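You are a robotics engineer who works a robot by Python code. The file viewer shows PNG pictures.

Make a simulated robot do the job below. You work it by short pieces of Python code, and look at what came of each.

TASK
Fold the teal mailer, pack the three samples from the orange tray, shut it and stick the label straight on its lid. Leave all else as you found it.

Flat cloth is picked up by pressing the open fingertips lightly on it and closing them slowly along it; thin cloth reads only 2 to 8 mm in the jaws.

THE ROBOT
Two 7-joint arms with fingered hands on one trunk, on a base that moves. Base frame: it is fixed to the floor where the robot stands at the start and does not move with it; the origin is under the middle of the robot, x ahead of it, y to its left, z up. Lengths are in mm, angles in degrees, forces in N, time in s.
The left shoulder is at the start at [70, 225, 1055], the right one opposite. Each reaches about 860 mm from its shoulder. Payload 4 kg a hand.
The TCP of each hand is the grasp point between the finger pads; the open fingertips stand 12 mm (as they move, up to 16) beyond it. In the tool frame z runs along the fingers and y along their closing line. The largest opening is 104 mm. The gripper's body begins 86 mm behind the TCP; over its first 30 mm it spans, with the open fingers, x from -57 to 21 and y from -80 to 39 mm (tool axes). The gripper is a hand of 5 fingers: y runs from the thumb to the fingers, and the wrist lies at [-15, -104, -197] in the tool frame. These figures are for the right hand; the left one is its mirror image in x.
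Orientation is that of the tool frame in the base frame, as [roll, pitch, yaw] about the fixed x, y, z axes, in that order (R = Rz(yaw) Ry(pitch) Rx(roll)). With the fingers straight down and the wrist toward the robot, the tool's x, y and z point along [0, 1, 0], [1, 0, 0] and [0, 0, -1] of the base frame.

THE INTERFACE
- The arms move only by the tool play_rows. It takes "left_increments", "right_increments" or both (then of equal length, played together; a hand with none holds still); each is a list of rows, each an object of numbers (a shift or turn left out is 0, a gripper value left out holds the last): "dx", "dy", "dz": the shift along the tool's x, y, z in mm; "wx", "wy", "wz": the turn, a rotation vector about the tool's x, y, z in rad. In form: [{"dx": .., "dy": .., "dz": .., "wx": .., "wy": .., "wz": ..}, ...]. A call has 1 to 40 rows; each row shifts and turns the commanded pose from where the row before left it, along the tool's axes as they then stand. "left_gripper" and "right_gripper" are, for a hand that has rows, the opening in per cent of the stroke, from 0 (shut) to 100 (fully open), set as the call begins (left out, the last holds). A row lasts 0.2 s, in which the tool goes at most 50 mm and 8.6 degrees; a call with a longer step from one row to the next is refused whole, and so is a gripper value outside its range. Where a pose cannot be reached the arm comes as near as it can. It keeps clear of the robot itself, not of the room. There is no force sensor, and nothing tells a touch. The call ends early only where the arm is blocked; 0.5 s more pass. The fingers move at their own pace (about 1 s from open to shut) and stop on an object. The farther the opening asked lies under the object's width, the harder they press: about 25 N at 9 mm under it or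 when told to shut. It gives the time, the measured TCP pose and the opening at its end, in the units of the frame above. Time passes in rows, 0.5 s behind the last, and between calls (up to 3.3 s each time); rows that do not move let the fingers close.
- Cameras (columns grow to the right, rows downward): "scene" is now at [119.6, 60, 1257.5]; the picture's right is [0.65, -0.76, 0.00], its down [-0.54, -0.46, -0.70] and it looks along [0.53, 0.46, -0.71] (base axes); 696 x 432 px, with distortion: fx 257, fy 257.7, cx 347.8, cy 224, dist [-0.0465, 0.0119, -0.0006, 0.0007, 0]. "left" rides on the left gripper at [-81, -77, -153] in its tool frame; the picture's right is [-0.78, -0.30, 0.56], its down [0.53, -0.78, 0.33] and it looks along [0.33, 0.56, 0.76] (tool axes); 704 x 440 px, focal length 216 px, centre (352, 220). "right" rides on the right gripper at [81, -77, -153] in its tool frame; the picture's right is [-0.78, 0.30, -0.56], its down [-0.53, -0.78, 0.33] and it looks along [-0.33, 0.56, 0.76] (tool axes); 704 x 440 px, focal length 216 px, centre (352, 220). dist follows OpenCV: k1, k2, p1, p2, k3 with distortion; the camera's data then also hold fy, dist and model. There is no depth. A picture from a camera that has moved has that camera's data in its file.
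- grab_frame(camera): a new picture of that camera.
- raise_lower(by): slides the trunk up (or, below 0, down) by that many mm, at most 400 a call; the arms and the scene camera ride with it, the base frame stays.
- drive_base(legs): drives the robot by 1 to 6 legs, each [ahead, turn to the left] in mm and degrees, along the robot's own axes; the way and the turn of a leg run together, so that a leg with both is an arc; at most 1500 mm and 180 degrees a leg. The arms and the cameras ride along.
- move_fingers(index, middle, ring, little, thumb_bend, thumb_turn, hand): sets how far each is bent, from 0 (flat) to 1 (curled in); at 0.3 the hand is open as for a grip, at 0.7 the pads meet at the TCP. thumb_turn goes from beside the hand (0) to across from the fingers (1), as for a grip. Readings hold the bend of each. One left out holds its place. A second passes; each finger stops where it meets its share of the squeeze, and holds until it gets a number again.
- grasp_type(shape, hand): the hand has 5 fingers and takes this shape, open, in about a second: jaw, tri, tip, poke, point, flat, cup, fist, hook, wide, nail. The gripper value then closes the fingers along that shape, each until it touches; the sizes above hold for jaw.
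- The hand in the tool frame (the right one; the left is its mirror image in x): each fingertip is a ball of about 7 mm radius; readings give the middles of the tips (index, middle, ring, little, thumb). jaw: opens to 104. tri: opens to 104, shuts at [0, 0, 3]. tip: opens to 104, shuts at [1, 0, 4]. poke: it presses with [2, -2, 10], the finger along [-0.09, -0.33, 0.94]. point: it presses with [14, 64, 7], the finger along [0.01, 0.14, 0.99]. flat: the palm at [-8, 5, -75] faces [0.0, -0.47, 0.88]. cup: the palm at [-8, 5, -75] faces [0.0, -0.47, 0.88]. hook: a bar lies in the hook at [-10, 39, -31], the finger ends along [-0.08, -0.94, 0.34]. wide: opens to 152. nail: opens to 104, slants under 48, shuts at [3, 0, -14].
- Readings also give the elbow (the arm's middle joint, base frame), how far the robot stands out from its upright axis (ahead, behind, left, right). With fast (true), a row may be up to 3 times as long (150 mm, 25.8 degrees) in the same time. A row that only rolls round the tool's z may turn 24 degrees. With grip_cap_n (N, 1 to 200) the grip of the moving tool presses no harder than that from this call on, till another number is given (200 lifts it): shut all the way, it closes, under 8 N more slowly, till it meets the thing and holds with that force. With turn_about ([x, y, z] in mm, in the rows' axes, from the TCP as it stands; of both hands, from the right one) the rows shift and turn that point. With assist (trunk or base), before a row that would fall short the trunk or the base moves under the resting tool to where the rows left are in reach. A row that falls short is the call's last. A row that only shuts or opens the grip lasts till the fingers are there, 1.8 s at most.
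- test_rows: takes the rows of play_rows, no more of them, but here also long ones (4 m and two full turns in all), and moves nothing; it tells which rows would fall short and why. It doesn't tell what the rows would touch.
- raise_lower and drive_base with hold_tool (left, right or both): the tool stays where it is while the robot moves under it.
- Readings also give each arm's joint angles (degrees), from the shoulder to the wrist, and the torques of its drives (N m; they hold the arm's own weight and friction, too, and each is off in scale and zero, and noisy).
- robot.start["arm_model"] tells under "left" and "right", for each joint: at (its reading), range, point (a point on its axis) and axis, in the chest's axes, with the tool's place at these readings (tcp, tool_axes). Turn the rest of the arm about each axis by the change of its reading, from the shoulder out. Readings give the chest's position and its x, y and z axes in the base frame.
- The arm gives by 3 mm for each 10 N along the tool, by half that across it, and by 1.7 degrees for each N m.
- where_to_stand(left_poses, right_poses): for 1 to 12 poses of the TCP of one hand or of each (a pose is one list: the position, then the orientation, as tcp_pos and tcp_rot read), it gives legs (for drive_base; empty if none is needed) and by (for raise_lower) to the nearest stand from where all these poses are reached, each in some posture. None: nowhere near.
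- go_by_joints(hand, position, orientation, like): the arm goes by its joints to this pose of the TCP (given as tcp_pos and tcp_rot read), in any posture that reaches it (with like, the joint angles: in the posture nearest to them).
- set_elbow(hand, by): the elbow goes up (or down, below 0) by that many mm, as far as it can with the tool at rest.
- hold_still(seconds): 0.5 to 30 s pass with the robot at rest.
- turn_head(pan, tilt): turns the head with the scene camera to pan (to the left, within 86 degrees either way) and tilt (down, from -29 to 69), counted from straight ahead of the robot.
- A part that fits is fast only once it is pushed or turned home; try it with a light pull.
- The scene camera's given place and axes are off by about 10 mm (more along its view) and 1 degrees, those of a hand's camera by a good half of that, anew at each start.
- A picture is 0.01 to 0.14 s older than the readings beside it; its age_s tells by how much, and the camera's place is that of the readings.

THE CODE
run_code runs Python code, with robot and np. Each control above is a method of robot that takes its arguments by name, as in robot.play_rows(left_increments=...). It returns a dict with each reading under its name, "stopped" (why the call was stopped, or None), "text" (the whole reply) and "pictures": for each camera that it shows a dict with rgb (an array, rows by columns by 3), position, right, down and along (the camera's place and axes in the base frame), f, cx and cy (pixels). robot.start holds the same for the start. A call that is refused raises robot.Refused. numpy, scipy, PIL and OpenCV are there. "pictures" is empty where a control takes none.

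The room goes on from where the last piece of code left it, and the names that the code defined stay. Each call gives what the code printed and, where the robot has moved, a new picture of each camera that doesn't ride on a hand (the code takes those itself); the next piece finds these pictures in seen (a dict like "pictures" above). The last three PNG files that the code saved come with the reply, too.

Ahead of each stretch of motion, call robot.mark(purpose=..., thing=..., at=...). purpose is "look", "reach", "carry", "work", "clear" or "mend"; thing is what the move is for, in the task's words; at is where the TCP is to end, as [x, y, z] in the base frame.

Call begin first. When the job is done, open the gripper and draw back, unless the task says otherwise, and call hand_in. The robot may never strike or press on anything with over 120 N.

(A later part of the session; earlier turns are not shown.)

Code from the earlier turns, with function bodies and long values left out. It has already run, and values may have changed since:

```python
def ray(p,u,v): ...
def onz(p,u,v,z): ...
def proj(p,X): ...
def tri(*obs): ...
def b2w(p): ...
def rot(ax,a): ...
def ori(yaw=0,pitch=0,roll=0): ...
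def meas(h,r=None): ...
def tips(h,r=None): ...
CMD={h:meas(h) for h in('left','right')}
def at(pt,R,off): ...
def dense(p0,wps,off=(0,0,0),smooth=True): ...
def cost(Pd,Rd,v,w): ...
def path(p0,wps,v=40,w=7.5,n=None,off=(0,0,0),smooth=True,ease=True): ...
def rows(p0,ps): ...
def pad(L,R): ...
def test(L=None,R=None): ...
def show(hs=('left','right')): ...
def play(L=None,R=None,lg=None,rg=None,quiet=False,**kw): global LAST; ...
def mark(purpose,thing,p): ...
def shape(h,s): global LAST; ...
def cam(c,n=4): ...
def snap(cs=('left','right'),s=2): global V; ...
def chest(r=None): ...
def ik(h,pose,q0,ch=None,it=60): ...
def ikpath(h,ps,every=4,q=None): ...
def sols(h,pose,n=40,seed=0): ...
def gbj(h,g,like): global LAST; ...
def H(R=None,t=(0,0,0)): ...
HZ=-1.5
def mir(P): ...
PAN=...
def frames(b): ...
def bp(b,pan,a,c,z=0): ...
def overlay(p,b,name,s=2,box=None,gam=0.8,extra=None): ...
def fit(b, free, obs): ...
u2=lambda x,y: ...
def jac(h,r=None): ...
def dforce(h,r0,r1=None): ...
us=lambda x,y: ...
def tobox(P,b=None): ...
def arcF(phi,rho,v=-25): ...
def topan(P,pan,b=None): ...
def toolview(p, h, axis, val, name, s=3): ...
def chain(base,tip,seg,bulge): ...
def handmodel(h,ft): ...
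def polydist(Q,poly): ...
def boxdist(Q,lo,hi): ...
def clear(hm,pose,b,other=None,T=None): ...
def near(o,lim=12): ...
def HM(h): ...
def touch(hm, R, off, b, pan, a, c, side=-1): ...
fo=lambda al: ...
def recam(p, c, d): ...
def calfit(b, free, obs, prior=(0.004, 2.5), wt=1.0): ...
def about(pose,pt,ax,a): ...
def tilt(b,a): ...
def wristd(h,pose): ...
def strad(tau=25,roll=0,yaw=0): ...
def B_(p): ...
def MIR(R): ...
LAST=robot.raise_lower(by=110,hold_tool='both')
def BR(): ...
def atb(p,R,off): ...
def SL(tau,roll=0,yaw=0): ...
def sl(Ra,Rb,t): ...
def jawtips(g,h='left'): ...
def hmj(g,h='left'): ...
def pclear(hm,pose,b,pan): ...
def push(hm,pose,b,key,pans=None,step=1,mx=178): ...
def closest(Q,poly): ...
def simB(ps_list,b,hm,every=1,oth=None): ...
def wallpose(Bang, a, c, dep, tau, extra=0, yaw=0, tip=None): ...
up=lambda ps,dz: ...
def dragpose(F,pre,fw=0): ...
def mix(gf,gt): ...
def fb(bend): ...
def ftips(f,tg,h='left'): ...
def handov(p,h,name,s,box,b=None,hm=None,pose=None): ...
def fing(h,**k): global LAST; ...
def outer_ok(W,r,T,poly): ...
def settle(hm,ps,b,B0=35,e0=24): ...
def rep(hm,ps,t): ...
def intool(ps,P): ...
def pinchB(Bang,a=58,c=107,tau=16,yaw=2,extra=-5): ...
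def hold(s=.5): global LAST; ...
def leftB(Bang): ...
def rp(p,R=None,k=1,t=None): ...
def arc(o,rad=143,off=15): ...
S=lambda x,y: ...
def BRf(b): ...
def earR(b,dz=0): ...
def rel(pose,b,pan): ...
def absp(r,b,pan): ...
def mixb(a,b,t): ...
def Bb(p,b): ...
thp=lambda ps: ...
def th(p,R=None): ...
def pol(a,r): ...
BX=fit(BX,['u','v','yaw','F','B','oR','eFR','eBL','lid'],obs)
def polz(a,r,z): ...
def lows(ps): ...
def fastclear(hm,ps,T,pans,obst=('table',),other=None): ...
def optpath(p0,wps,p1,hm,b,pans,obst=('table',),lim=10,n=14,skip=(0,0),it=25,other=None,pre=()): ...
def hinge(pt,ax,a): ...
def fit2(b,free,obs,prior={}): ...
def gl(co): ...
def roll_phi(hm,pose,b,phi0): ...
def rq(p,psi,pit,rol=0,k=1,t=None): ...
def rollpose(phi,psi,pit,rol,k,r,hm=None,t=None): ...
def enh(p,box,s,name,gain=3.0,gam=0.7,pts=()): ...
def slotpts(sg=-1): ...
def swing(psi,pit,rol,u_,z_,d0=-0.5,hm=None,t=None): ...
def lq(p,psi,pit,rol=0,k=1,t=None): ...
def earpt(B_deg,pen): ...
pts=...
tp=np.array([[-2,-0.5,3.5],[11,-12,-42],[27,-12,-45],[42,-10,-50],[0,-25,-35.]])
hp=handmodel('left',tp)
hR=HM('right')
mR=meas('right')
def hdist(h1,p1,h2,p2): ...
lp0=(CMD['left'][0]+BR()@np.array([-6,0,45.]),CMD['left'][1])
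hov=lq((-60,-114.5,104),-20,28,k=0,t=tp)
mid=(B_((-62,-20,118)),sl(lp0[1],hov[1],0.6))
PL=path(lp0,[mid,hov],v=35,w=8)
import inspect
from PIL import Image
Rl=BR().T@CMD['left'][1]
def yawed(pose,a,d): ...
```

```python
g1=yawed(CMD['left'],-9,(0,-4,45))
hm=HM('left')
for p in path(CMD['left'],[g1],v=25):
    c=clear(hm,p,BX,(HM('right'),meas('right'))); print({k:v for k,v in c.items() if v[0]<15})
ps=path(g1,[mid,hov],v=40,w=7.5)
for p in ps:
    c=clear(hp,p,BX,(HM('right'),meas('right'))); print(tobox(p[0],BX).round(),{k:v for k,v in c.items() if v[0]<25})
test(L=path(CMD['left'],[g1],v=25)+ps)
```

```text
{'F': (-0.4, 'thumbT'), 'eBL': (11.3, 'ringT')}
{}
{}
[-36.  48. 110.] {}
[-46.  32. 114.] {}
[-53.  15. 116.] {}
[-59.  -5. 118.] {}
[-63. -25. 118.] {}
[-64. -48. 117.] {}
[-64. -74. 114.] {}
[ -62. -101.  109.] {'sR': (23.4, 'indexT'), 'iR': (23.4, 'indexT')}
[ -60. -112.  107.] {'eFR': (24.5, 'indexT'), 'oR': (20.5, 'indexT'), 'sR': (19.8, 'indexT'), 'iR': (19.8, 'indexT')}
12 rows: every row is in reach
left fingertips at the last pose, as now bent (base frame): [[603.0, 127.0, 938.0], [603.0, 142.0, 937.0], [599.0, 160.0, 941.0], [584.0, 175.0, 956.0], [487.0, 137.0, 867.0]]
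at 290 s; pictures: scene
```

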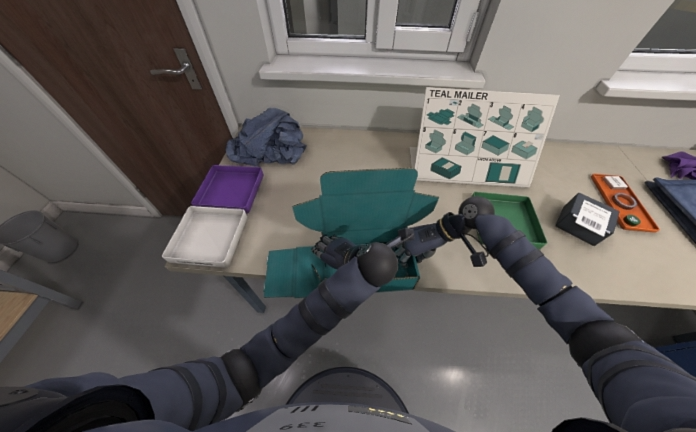

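```python
mark('reach','teal mailer: top of the right double wall',hov[0])
play(L=path(CMD['left'],[g1],v=25),quiet=True)
shape('left','poke')
play(L=ps)
rL0=LAST
snap(['left','right'])
overlay(V['scene'],BX,'scene.png',4,(210,80,480,320))
```

```text
left poke [[-1.9, 3.7, 3.9], [9.5, -3.0, -41.5], [24.9, -6.9, -49.3], [38.1, -8.5, -56.4], [-11.1, 0.4, -36.6]] [0.68, 0.9, 0.91, 0.93, 1.0, 0.93] 0.0
t 294.9 rows 9 chest z 1257.2
left tcp [-109.3 -224.4  108.7] err [-2.   0.3  2.4] rot err [ 0.1 -0.  -0.3] open 0.0 poke elbow [-326.  131.  170.]
   tips [[-107.3, -227.1, 106.2], [-132.7, -211.3, 148.4], [-135.4, -193.3, 153.3], [-137.2, -180.4, 159.7], [-131.6, -225.3, 143.9]]
   q [23.3, -0.1, -79.4, 102.1, -36.9, -80.7, 68.0] tau [8.51, -8.21, 2.02, 3.94, -1.09, 0.66, 0.02]
right tcp [ -53.2 -229.5   19.6] err [ 0.6 -0.8  4.6] rot err [ 0.2 -0.3  0.2] open 17.0 jaw elbow [-297. -475.  233.]
   tips [[-61.5, -212.4, 16.9], [-45.5, -210.0, 17.5], [-29.2, -207.9, 20.2], [-14.6, -204.3, 32.2], [-54.2, -231.5, 19.6]]
   q [28.9, 34.3, -39.8, 85.4, 78.5, -76.7, -72.7] tau [8.5, 3.98, 2.78, 2.51, -0.14, 0.69, -0.06]
at 295 s; pictures: scene, left.png, right.png, scene.png
```

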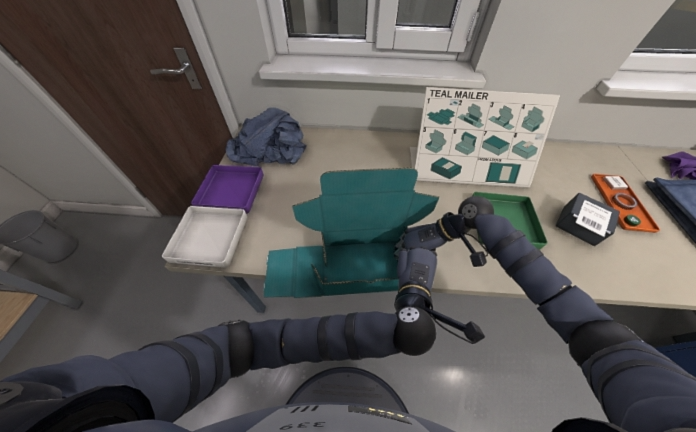

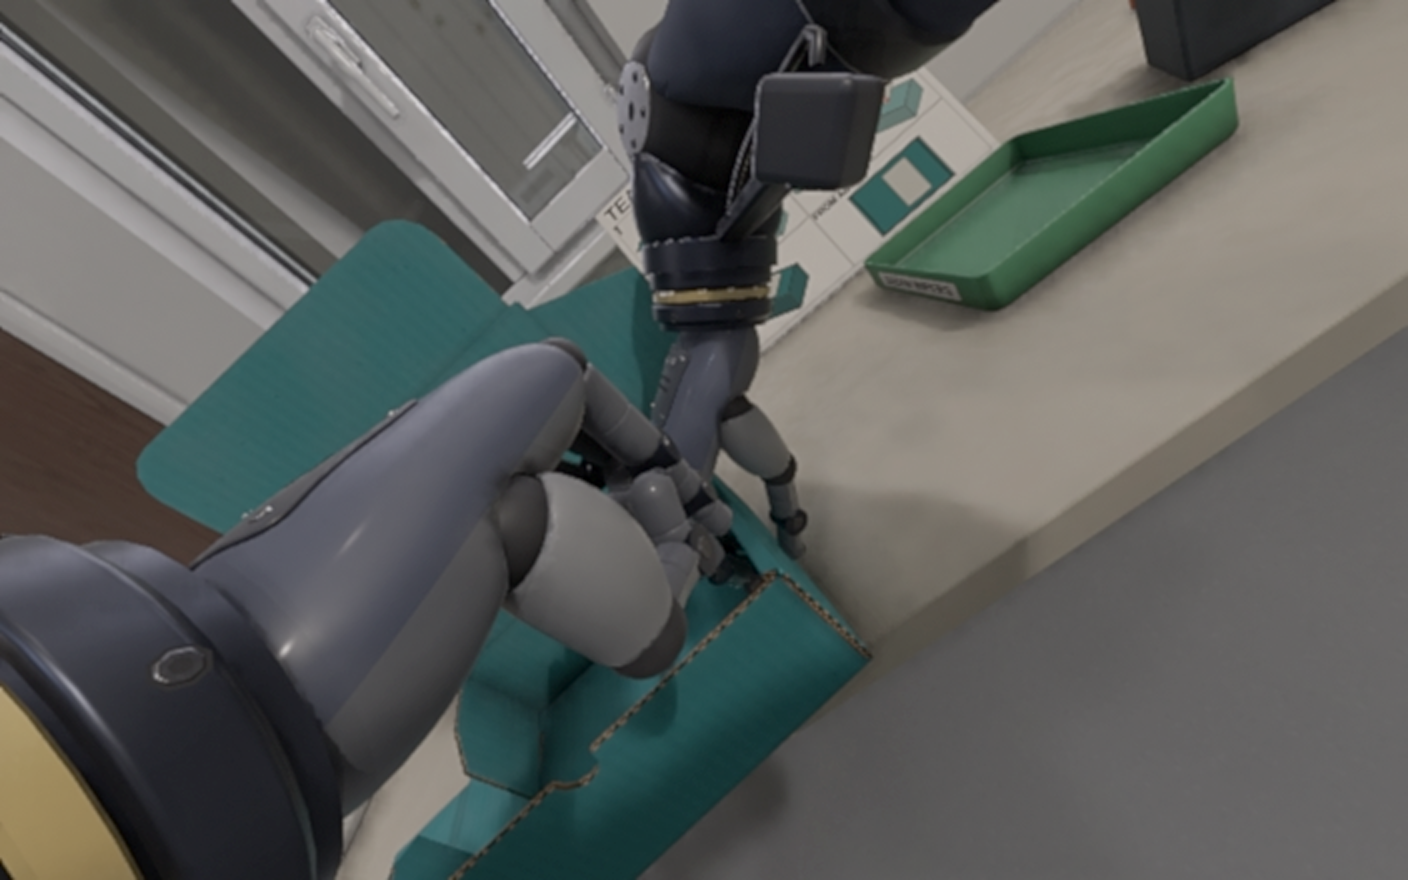

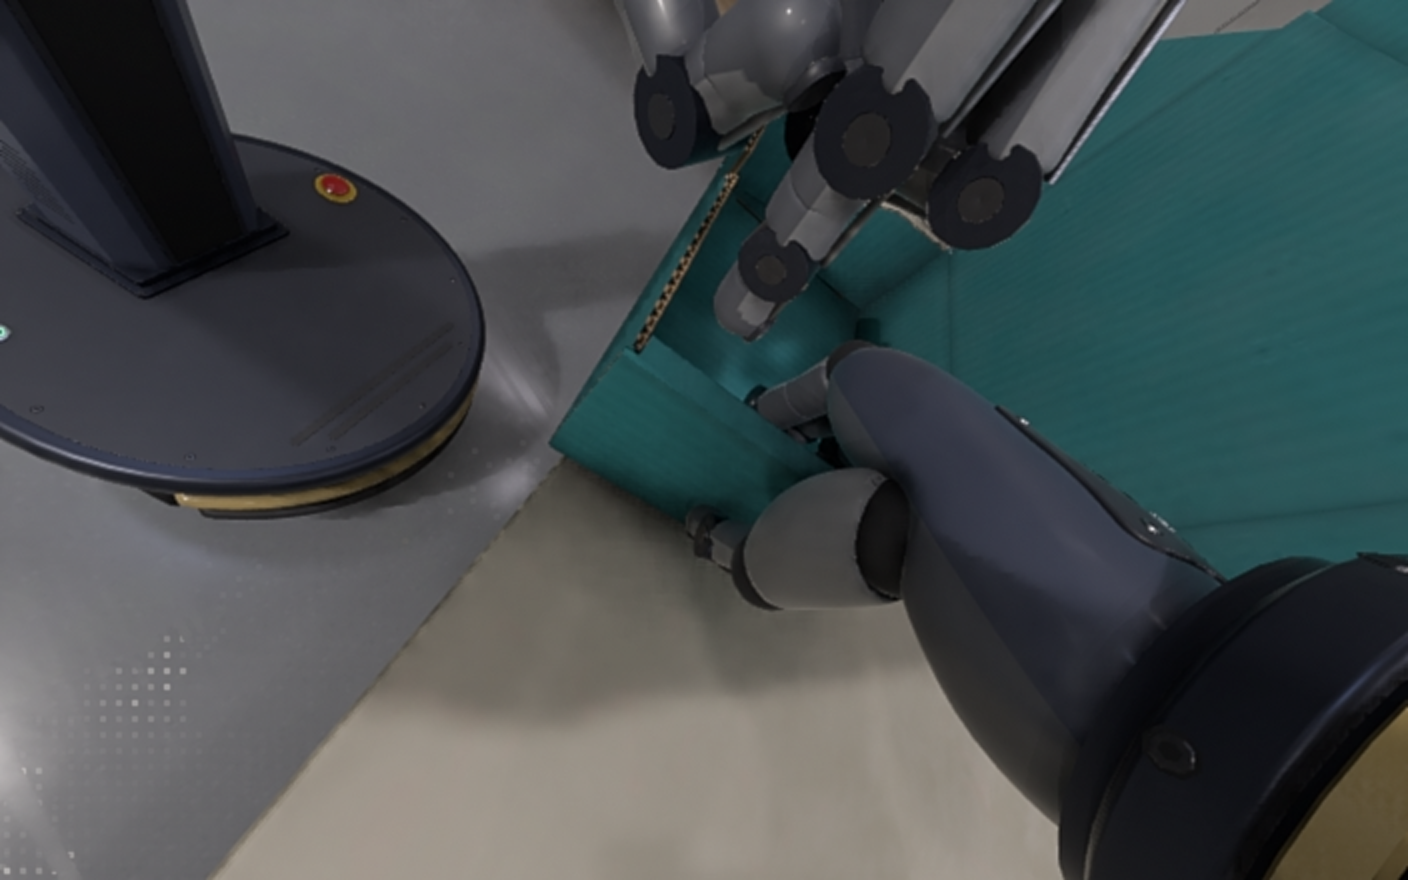

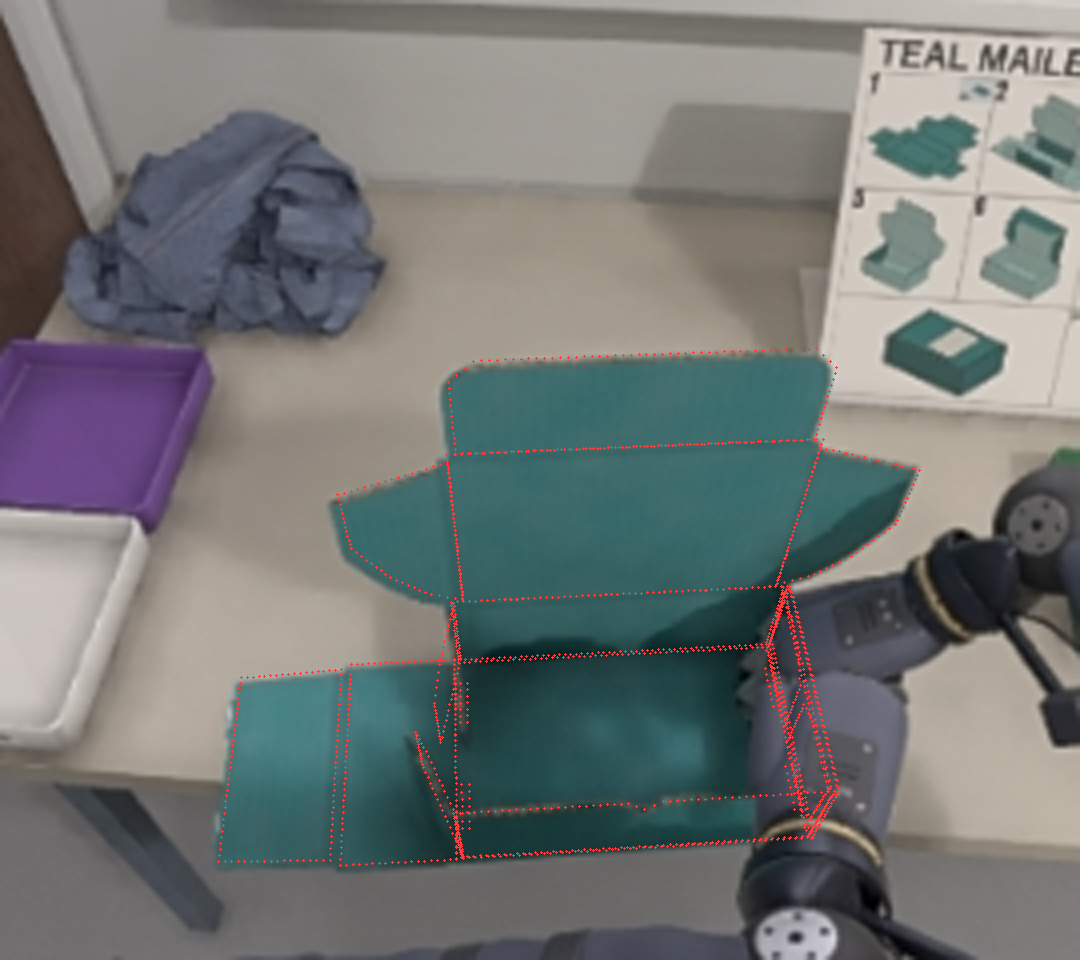

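```python
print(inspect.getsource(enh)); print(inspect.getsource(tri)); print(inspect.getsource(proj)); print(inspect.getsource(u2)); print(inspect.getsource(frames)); print({k:v[3].round().tolist() if k in('sR','oR','iR','F','eFR','dR','tuck','lid') else None for k,v in PAN.items()})
tl=tips('left'); print(tobox(tl[0],BX))
pts=[tl[0],B_((-57,-114.5,78)),B_((-57,-114.5,85)),B_((-76,-120,77)),B_((-76,-111,77)),B_((-76,-120,0))]
enh(V['left'],(320,210,450,340),7,'a.png',1.3,pts)
enh(V['right'],(270,100,430,260),6,'b.png',1.3,pts)
```

```text
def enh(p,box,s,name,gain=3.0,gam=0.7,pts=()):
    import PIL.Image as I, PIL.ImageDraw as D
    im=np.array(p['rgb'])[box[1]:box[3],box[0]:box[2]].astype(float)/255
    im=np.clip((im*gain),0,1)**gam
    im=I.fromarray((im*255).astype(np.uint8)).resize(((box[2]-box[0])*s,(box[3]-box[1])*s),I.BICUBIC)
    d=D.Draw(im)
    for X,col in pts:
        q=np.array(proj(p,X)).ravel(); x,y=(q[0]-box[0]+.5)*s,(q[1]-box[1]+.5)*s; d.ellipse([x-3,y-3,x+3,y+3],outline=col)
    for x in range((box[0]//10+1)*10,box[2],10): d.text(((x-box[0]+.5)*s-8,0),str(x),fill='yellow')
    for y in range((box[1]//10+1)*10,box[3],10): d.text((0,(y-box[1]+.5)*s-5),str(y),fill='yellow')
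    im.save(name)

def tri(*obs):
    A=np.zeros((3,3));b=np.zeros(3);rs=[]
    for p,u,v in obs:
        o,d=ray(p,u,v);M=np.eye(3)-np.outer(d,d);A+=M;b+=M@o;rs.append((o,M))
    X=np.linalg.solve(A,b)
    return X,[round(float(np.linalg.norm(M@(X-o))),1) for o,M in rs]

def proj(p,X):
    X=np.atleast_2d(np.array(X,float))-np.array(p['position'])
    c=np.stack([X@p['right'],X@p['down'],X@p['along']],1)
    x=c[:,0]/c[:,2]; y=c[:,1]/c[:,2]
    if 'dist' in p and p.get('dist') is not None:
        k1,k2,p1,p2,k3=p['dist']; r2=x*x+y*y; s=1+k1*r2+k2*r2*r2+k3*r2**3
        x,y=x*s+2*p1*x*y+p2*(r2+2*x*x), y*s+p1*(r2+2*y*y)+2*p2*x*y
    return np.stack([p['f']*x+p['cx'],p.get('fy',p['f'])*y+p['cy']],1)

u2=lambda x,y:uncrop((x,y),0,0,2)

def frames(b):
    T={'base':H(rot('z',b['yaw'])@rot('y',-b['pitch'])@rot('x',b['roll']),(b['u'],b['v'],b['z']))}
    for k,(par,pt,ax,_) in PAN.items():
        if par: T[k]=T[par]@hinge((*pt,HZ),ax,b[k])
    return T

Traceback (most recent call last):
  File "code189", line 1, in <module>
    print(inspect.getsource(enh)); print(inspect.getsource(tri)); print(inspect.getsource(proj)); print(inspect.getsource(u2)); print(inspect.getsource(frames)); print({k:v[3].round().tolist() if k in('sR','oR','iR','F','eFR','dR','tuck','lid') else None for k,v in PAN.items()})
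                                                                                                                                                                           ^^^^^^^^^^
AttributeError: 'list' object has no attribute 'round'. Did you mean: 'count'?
at 295 s; pictures: none, as the robot has not moved
```

```python
for k,v in PAN.items(): print(k,v[0],v[1],v[2],np.round(v[3]).tolist())
print(HZ)
tl=tips('left'); print(tobox(tl[0],BX))
pts=[(tl[0],'red'),(B_((-57,-114.5,78)),'yellow'),(B_((-57,-114.5,85)),'cyan'),(B_((-76,-120,77)),'white'),(B_((-76,-111,77)),'white'),(B_((-76,-120,0)),'white')]
enh(V['left'],(320,210,450,340),7,'a.png',1.3,pts=pts)
enh(V['right'],(270,100,430,260),6,'b.png',1.3,pts=pts)
```

```text
base None None None [[-76.0, -120.0], [-76.0, 120.0], [76.0, 120.0], [76.0, -120.0]]
F base (-76.5, 0) (0, 1, 0) [[-76.0, -117.0], [-152.0, -117.0], [-152.0, -11.0], [-142.0, 0.0], [-152.0, 11.0], [-152.0, 117.0], [-76.0, 117.0]]
B base (76.5, 0) (0, -1, 0) [[76.0, -117.0], [153.0, -117.0], [153.0, 117.0], [76.0, 117.0]]
lid B (153, 0) (0, -1, 0) [[153, -109], [302, -109], [302, 109], [153, 109]]
tuck lid (302, 0) (0, -1, 0) [[302, -104], [358, -104], [372, -90], [372, 90], [358, 104], [302, 104]]
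eFL F (0, 117) (1, 0, 0) [[-80, 117], [-80, 188], [-134, 188], [-147, 166], [-150, 117]]
eBL B (0, 117) (1, 0, 0) [[80, 117], [80, 188], [134, 188], [147, 166], [150, 117]]
dL lid (0, 109) (1, 0, 0) [[156, 109], [163, 130], [185, 155], [218, 176], [271, 176], [295, 109]]
oL base (0, 120) (1, 0, 0) [[-77, 120], [-77, 197], [77, 197], [77, 120]]
sL oL (0, 197) (1, 0, 0) [[-73, 197], [-73, 204], [73, 204], [73, 197]]
iL sL (0, 204) (1, 0, 0) [[-73, 204], [-70, 278], [70, 278], [73, 204]]
eFR F (0, -117) (-1, 0, 0) [[-80, -117], [-80, -188], [-134, -188], [-147, -166], [-150, -117]]
eBR B (0, -117) (-1, 0, 0) [[80, -117], [80, -188], [134, -188], [147, -166], [150, -117]]
dR lid (0, -109) (-1, 0, 0) [[156, -109], [163, -130], [185, -155], [218, -176], [271, -176], [295, -109]]
oR base (0, -120) (-1, 0, 0) [[-77, -120], [-77, -197], [77, -197], [77, -120]]
sR oR (0, -197) (-1, 0, 0) [[-73, -197], [-73, -204], [73, -204], [73, -197]]
iR sR (0, -204) (-1, 0, 0) [[-73, -204], [-70, -278], [70, -278], [73, -204]]
-1.5
[ -60.7520094  -114.63282447  107.21038643]
at 295 s; pictures: a.png, b.png
```

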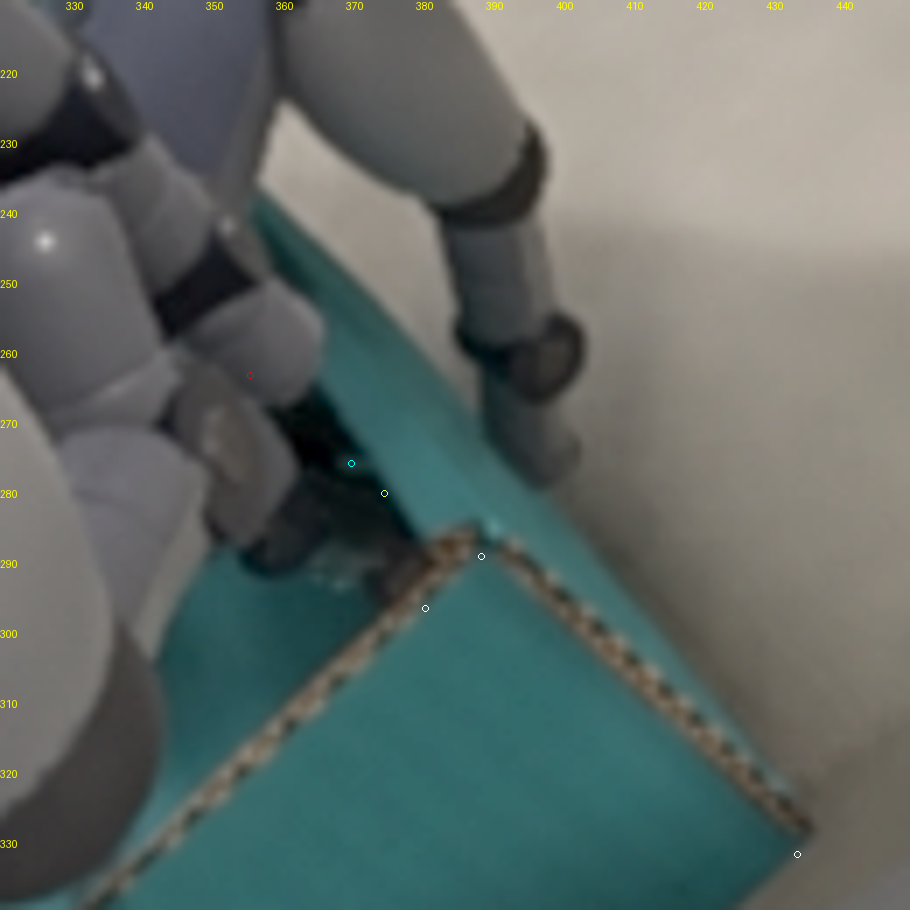

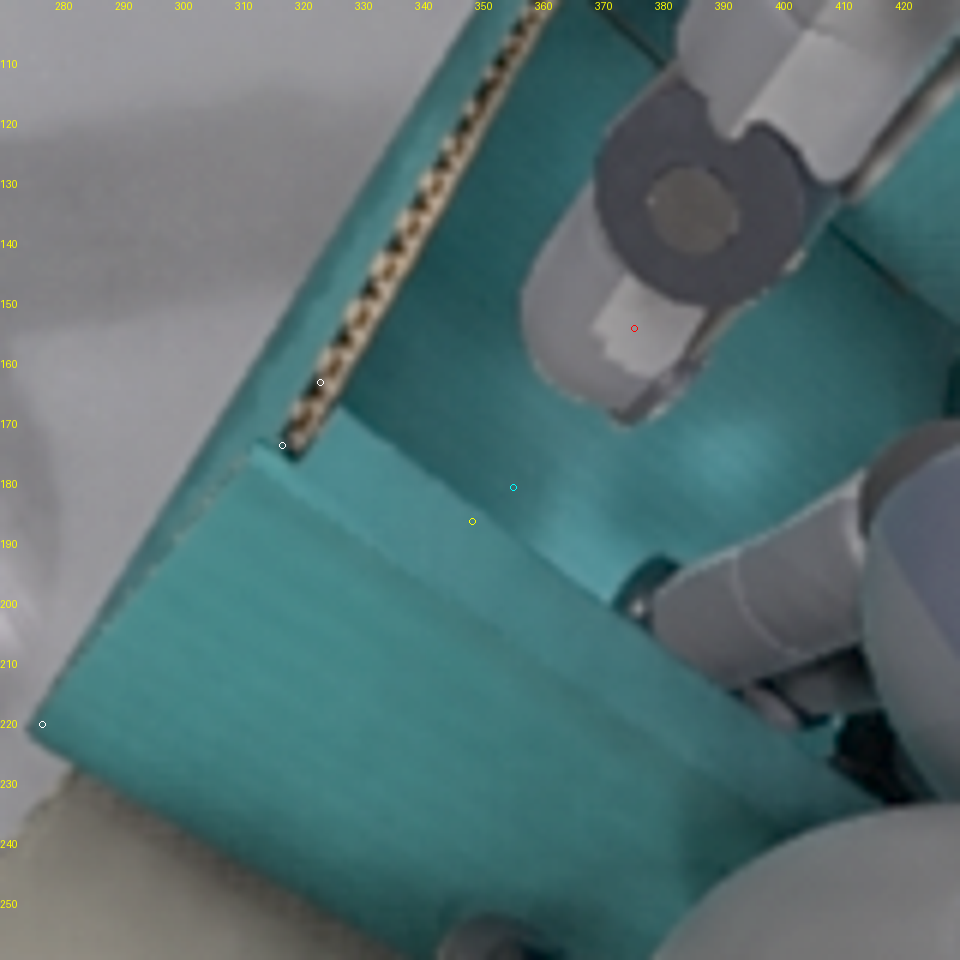

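```python
def plane(p,a,b):
    o,d1=ray(p,*a);o,d2=ray(p,*b);n=np.cross(d1,d2);return o,n/np.linalg.norm(n)
def line_at_u(pl1,pl2,ub):
    ex=BR()[:,0];A=np.array([pl1[1],pl2[1],ex]);return tobox(np.linalg.solve(A,[pl1[1]@pl1[0],pl2[1]@pl2[0],ex@B_((ub,0,0))]),BX)
p1=plane(V['left'],(365,264),(380,286));p2=plane(V['right'],(326,167),(373,201))
for ub in(-70,-57,-40): print(line_at_u(p1,p2,ub).round(1))
for z in (76,78,80,82):
    print(z,[tobox(onz(V['left'],*q,z-1),BX).round(1) for q in [(365,264),(380,286)]],[tobox(onz(V['right'],*q,z-1),BX).round(1) for q in [(326,167),(373,201),(313,173),(345,195)]])
```

```text
[ -70.  -116.6   82.2]
[ -57.  -116.4   82.4]
[ -40.  -116.2   82.6]
76 [array([ -25.7, -114.8,   76. ]), array([ -65.5, -115.4,   76. ])] [array([ -73.3, -110.9,   76. ]), array([ -37.6, -110. ,   76. ]), array([ -77.7, -120.2,   76. ]), array([ -56.1, -119.5,   76. ])]
78 [array([ -28.6, -115.2,   78. ]), array([ -67.8, -115.8,   78. ])] [array([ -73.6, -112.8,   78. ]), array([ -38.7, -111.9,   78. ]), array([ -77.9, -121.9,   78. ]), array([ -56.7, -121.2,   78. ])]
80 [array([ -31.5, -115.6,   80. ]), array([ -70.1, -116.2,   80. ])] [array([ -73.9, -114.7,   80. ]), array([ -39.7, -113.8,   80. ]), array([ -78.1, -123.5,   80. ]), array([ -57.3, -122.9,   80. ])]
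82 [array([ -34.4, -116. ,   82. ]), array([ -72.4, -116.6,   82. ])] [array([ -74.1, -116.5,   82. ]), array([ -40.7, -115.7,   82. ]), array([ -78.3, -125.2,   82. ]), array([ -58. , -124.6,   82. ])]
at 295 s; pictures: none, as the robot has not moved
```

```python
tp=np.array(LAST['left_fingertips'],float)
e=meas('left')[0]-CMD['left'][0]
def lpz(z,u=-55,v=-118.3):
    g=lq((u,v,z),-20,28,k=0,t=tp);return (g[0]-e*np.array([1,1,0]),g[1])
print(hdist(HM('left'),lpz(76),HM('right'),meas('right')))
mark('work','teal mailer: press the right wall top down',lpz(76)[0])
play(L=path(CMD['left'],[lpz(93),lpz(81)],v=7))
print(tobox(tips('left')[0],BX).round(1),LAST['left_fingertips'][0]);dforce('left',rL0);dforce('right',rL0)
snap(['left','right'])
enh(V['left'],(290,180,450,340),6,'a.png',1.3)
enh(V['right'],(270,100,430,260),6,'b.png',1.3)
```

```text
(6.1, 'middle1', 'palm')
t 296.2 rows 5 chest z 1257.2
left tcp [-102.2 -228.8   84.2] err [-1.1 -1.3  1.7] rot err [ 0.   0.  -0.2] open 0.0 poke elbow [-329.  130.  164.]
   tips [[-100.2, -231.6, 81.7], [-125.6, -215.7, 123.9], [-128.3, -197.7, 128.8], [-130.2, -184.8, 135.1], [-124.4, -229.8, 119.4]]
   q [22.6, -0.2, -79.5, 97.5, -38.1, -77.0, 71.0] tau [8.69, -7.97, 2.08, 4.15, -1.0, 0.37, -0.06]
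right tcp [ -53.3 -229.5   19.5] err [ 0.5 -0.7  4.5] rot err [ 0.2 -0.3  0.2] open 17.0 jaw elbow [-297. -475.  233.]
   tips [[-61.6, -213.3, 15.7], [-46.6, -210.4, 18.5], [-28.2, -207.6, 20.3], [-14.7, -204.3, 32.1], [-55.0, -230.3, 18.0]]
   q [28.9, 34.2, -39.9, 85.4, 78.5, -76.7, -72.7] tau [8.83, 3.29, 2.8, 2.44, -0.32, 0.6, -0.03]
[ -54.3 -120.    82.7] [-2.3, 1.1, 3.4]
left dF on hand [ 1.  -1.4 -0.6] dtau [ 0.18  0.24  0.06  0.21  0.09 -0.29 -0.08]
right dF on hand [-0.2 -0.1  0.3] dtau [ 0.33 -0.69  0.02 -0.07 -0.18 -0.09  0.03]
at 296 s; pictures: scene, right.png, a.png, b.png
```

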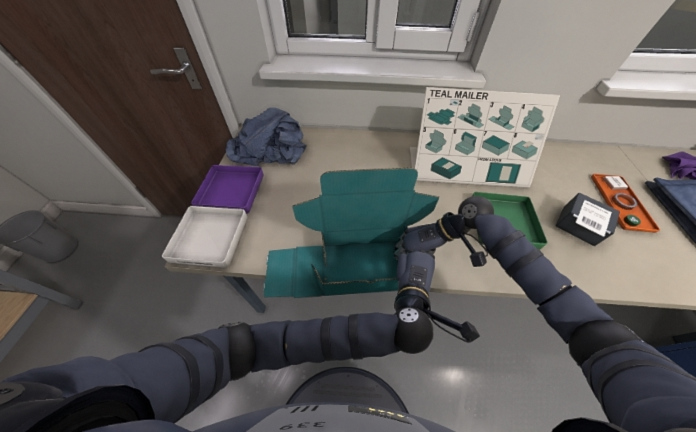

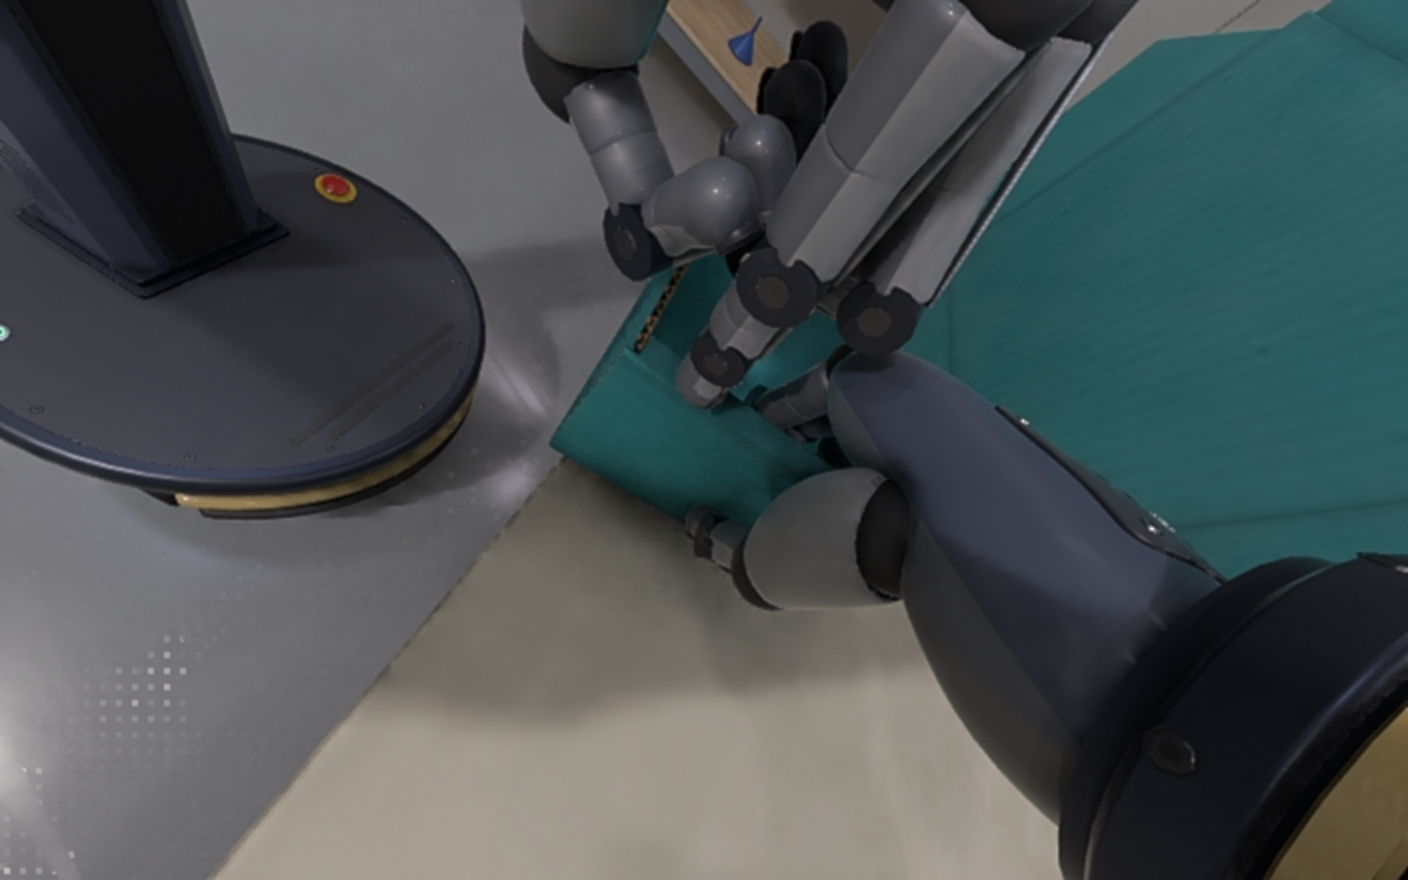

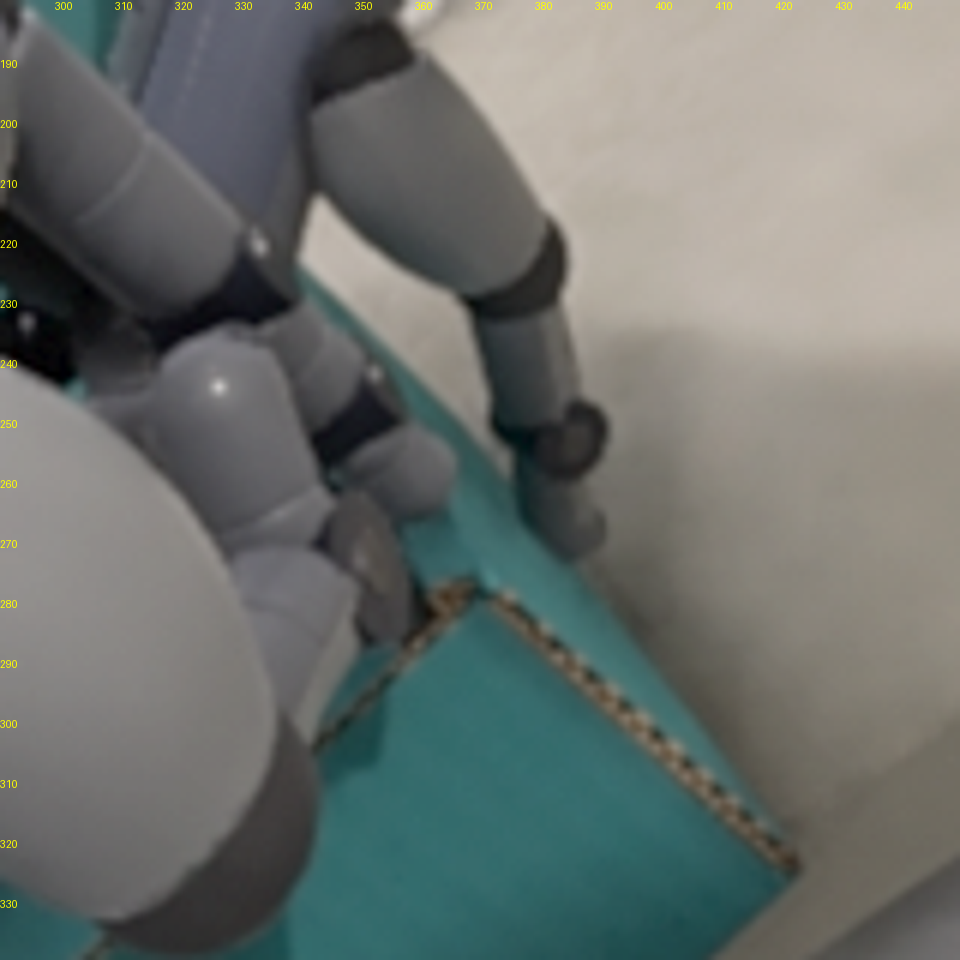

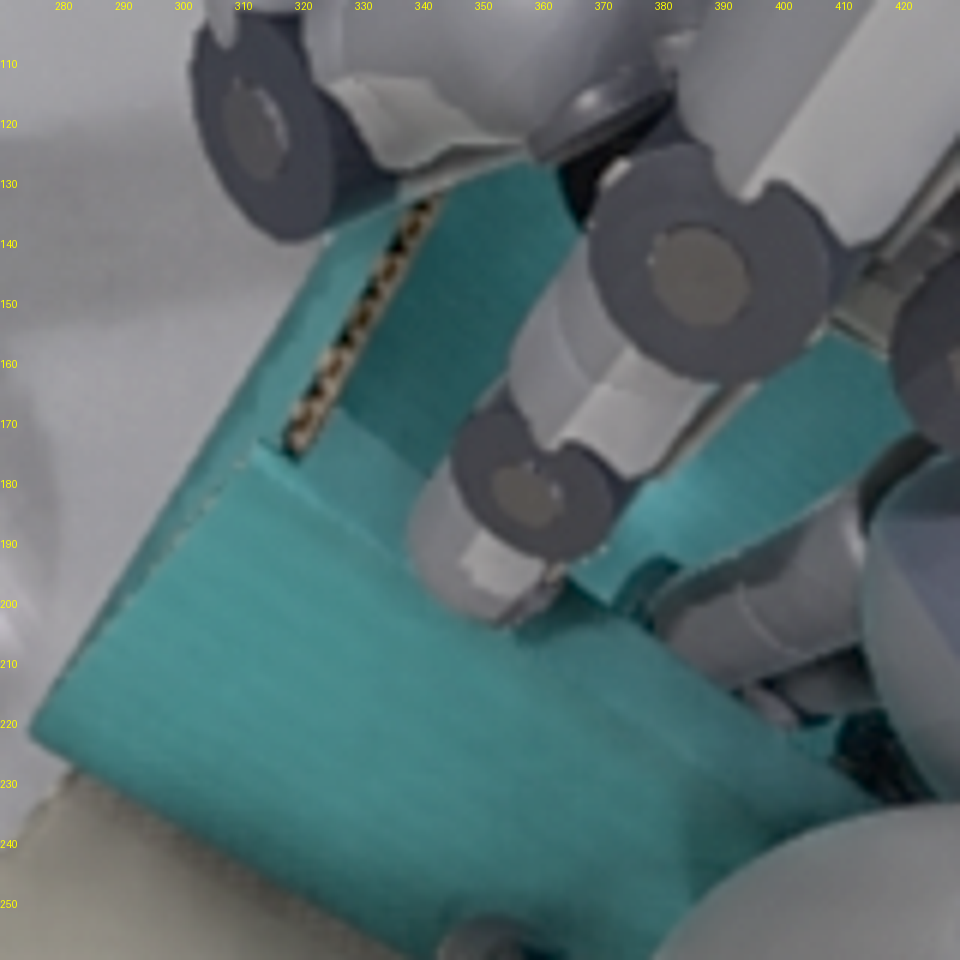

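```python
rL1=LAST
print(hdist(HM('left'),meas('left'),HM('right'),meas('right')))
play(L=path(CMD['left'],[lpz(72,-56,-117.5)],v=4))
print(tobox(tips('left')[0],BX).round(1),LAST['left_fingertips'][0]);dforce('left',rL1);dforce('right',rL1)
print(hdist(HM('left'),meas('left'),HM('right'),meas('right')))
snap(['left','right'])
enh(V['left'],(290,180,450,340),6,'a.png',1.3)
enh(V['right'],(270,100,430,260),6,'b.png',1.3)
```

```text
(10.0, 'middle1', 'palm')
t 297.5 rows 4 chest z 1256.3
left tcp [-104.5 -229.9   80.7] err [-2.3 -3.   7.2] rot err [-0.4 -0.4 -0.6] open 0.0 poke elbow [-328.  131.  170.]
   tips [[-100.3, -232.6, 78.3], [-128.1, -216.4, 120.1], [-130.8, -198.3, 124.8], [-132.5, -185.3, 131.1], [-127.0, -230.5, 115.7]]
   q [22.9, 0.0, -80.4, 97.0, -38.6, -76.7, 72.4] tau [5.29, -3.64, 1.45, 1.27, 0.5, -0.75, -0.16]
right tcp [ -53.4 -229.4   19.4] err [ 0.4 -0.7  4.4] rot err [ 0.1 -0.3  0.2] open 17.0 jaw elbow [-298. -476.  233.]
   tips [[-61.7, -213.3, 15.6], [-46.7, -210.4, 18.4], [-28.3, -207.6, 20.2], [-14.8, -204.2, 32.0], [-55.1, -230.3, 17.9]]
   q [28.9, 34.2, -39.9, 85.3, 78.5, -76.6, -72.7] tau [8.37, 3.92, 2.91, 2.28, -0.13, 0.39, 0.1]
[ -54.5 -121.    79.3] [-1.7, 3.0, 4.4]
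left dF on hand [ 1.5 -3.1  8. ] dtau [-3.4   4.33 -0.63 -2.88  1.5  -1.12 -0.1 ]
right dF on hand [ 1.2  0.8 -0.9] dtau [-0.46  0.63  0.11 -0.16  0.19 -0.21  0.13]
(10.5, 'middle1', 'palm')
at 297 s; pictures: scene, right.png, a.png, b.png
```

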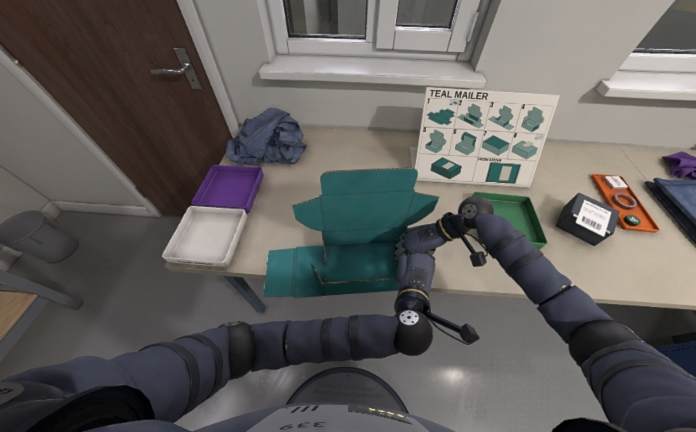

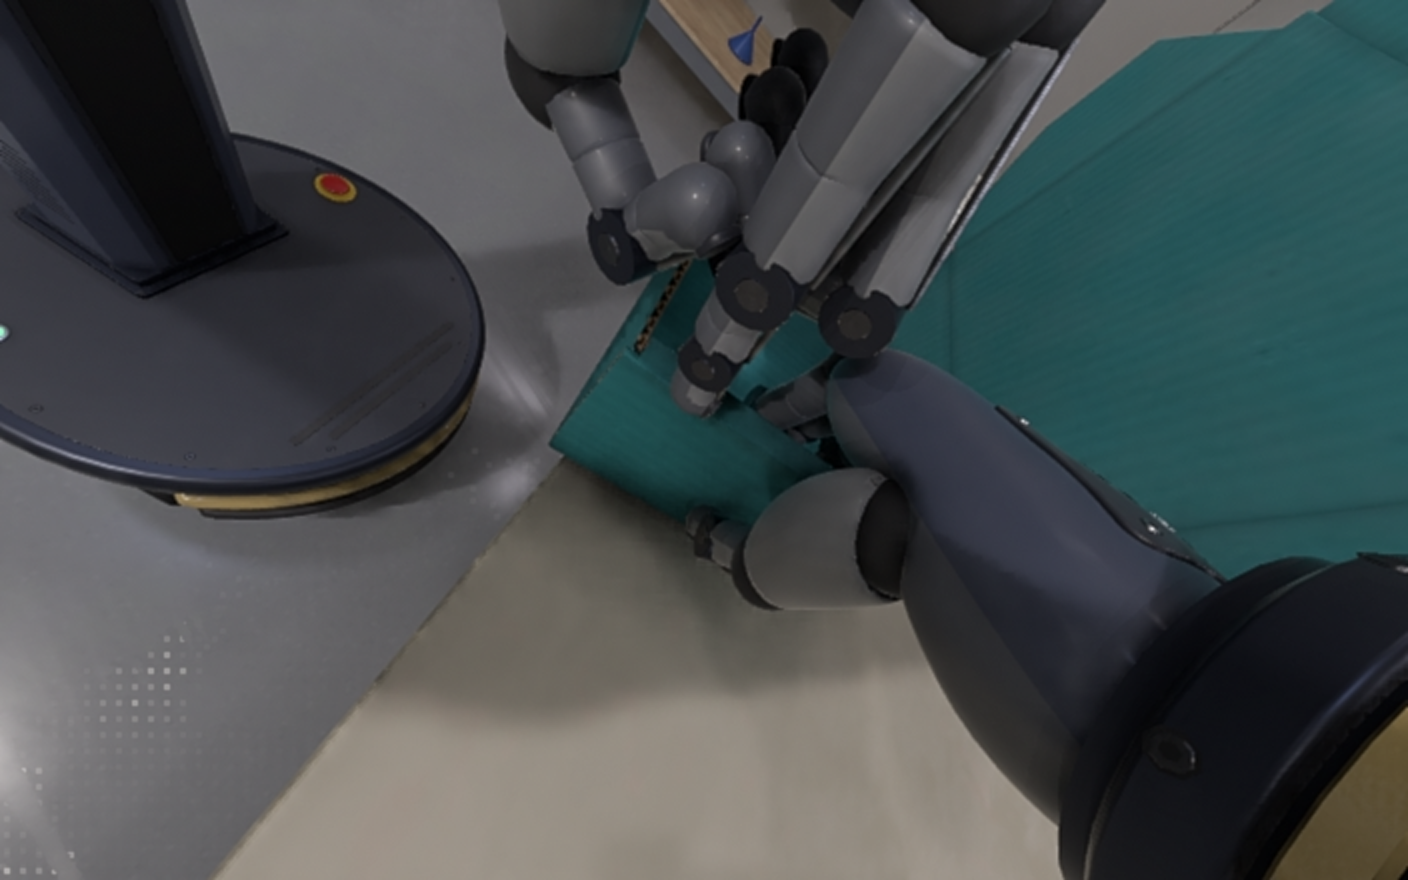

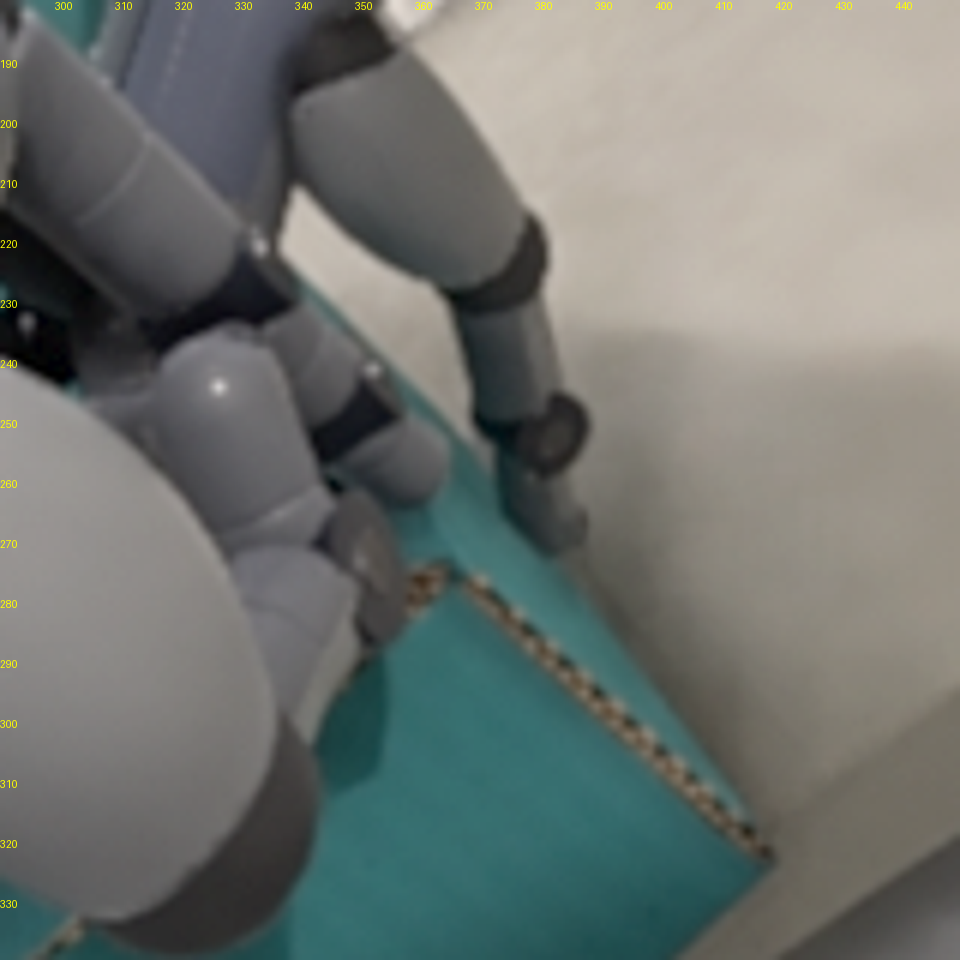

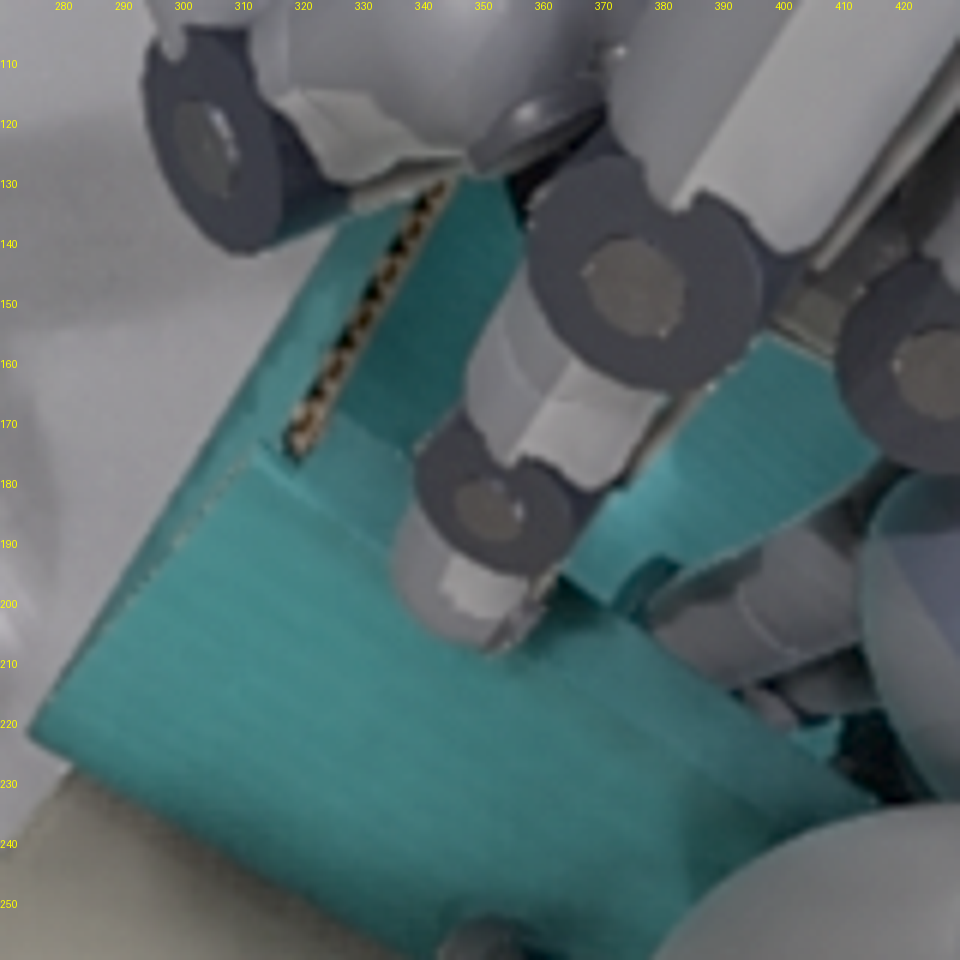

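```python
rL2=LAST; Vprev=V
play(L=path(CMD['left'],[lpz(63,-55,-113)],v=4))
print(tobox(tips('left')[0],BX).round(1),LAST['left_fingertips'][0]);dforce('left',rL1);dforce('right',rL1)
print(hdist(HM('left'),meas('left'),HM('right'),meas('right')))
snap(['left','right'])
enh(V['left'],(290,180,450,340),6,'a.png',1.3)
enh(V['right'],(270,100,430,260),6,'b.png',1.3)
```

```text
t 298.6 rows 4 chest z 1256.2
left tcp [-105.5 -231.1   79.3] err [-3.6 -8.8 14.8] rot err [-1.2 -1.3 -0.9] open 0.0 poke elbow [-330.  133.  168.]
   tips [[-101.2, -233.8, 77.0], [-129.6, -216.9, 118.2], [-132.2, -198.8, 122.6], [-134.0, -185.6, 128.6], [-128.5, -231.0, 114.0]]
   q [22.5, 0.6, -80.6, 97.0, -39.8, -75.6, 73.6] tau [0.56, 7.28, 1.15, -2.68, 2.16, -4.26, -0.76]
right tcp [ -53.6 -229.5   19.5] err [ 0.2 -0.7  4.5] rot err [ 0.3 -0.4  0.1] open 17.0 jaw elbow [-298. -473.  232.]
   tips [[-61.9, -213.3, 15.7], [-46.9, -210.4, 18.5], [-28.5, -207.7, 20.4], [-15.0, -204.3, 32.2], [-52.9, -229.8, 19.0]]
   q [28.9, 34.1, -39.9, 85.2, 78.5, -76.5, -72.7] tau [8.37, 3.97, 2.9, 2.35, -0.11, -0.08, 0.09]
[ -55.7 -122.1   78. ] [-1.7, 3.0, 4.4]
left dF on hand [  7.5 -18.9  16.3] dtau [-8.13 15.25 -0.93 -6.83  3.16 -4.63 -0.7 ]
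right dF on hand [ 2.7  1.7 -2.1] dtau [-0.46  0.68  0.1  -0.09  0.21 -0.68  0.12]
(11.1, 'middle1', 'palm')
at 299 s; pictures: scene, right.png, a.png, b.png
```

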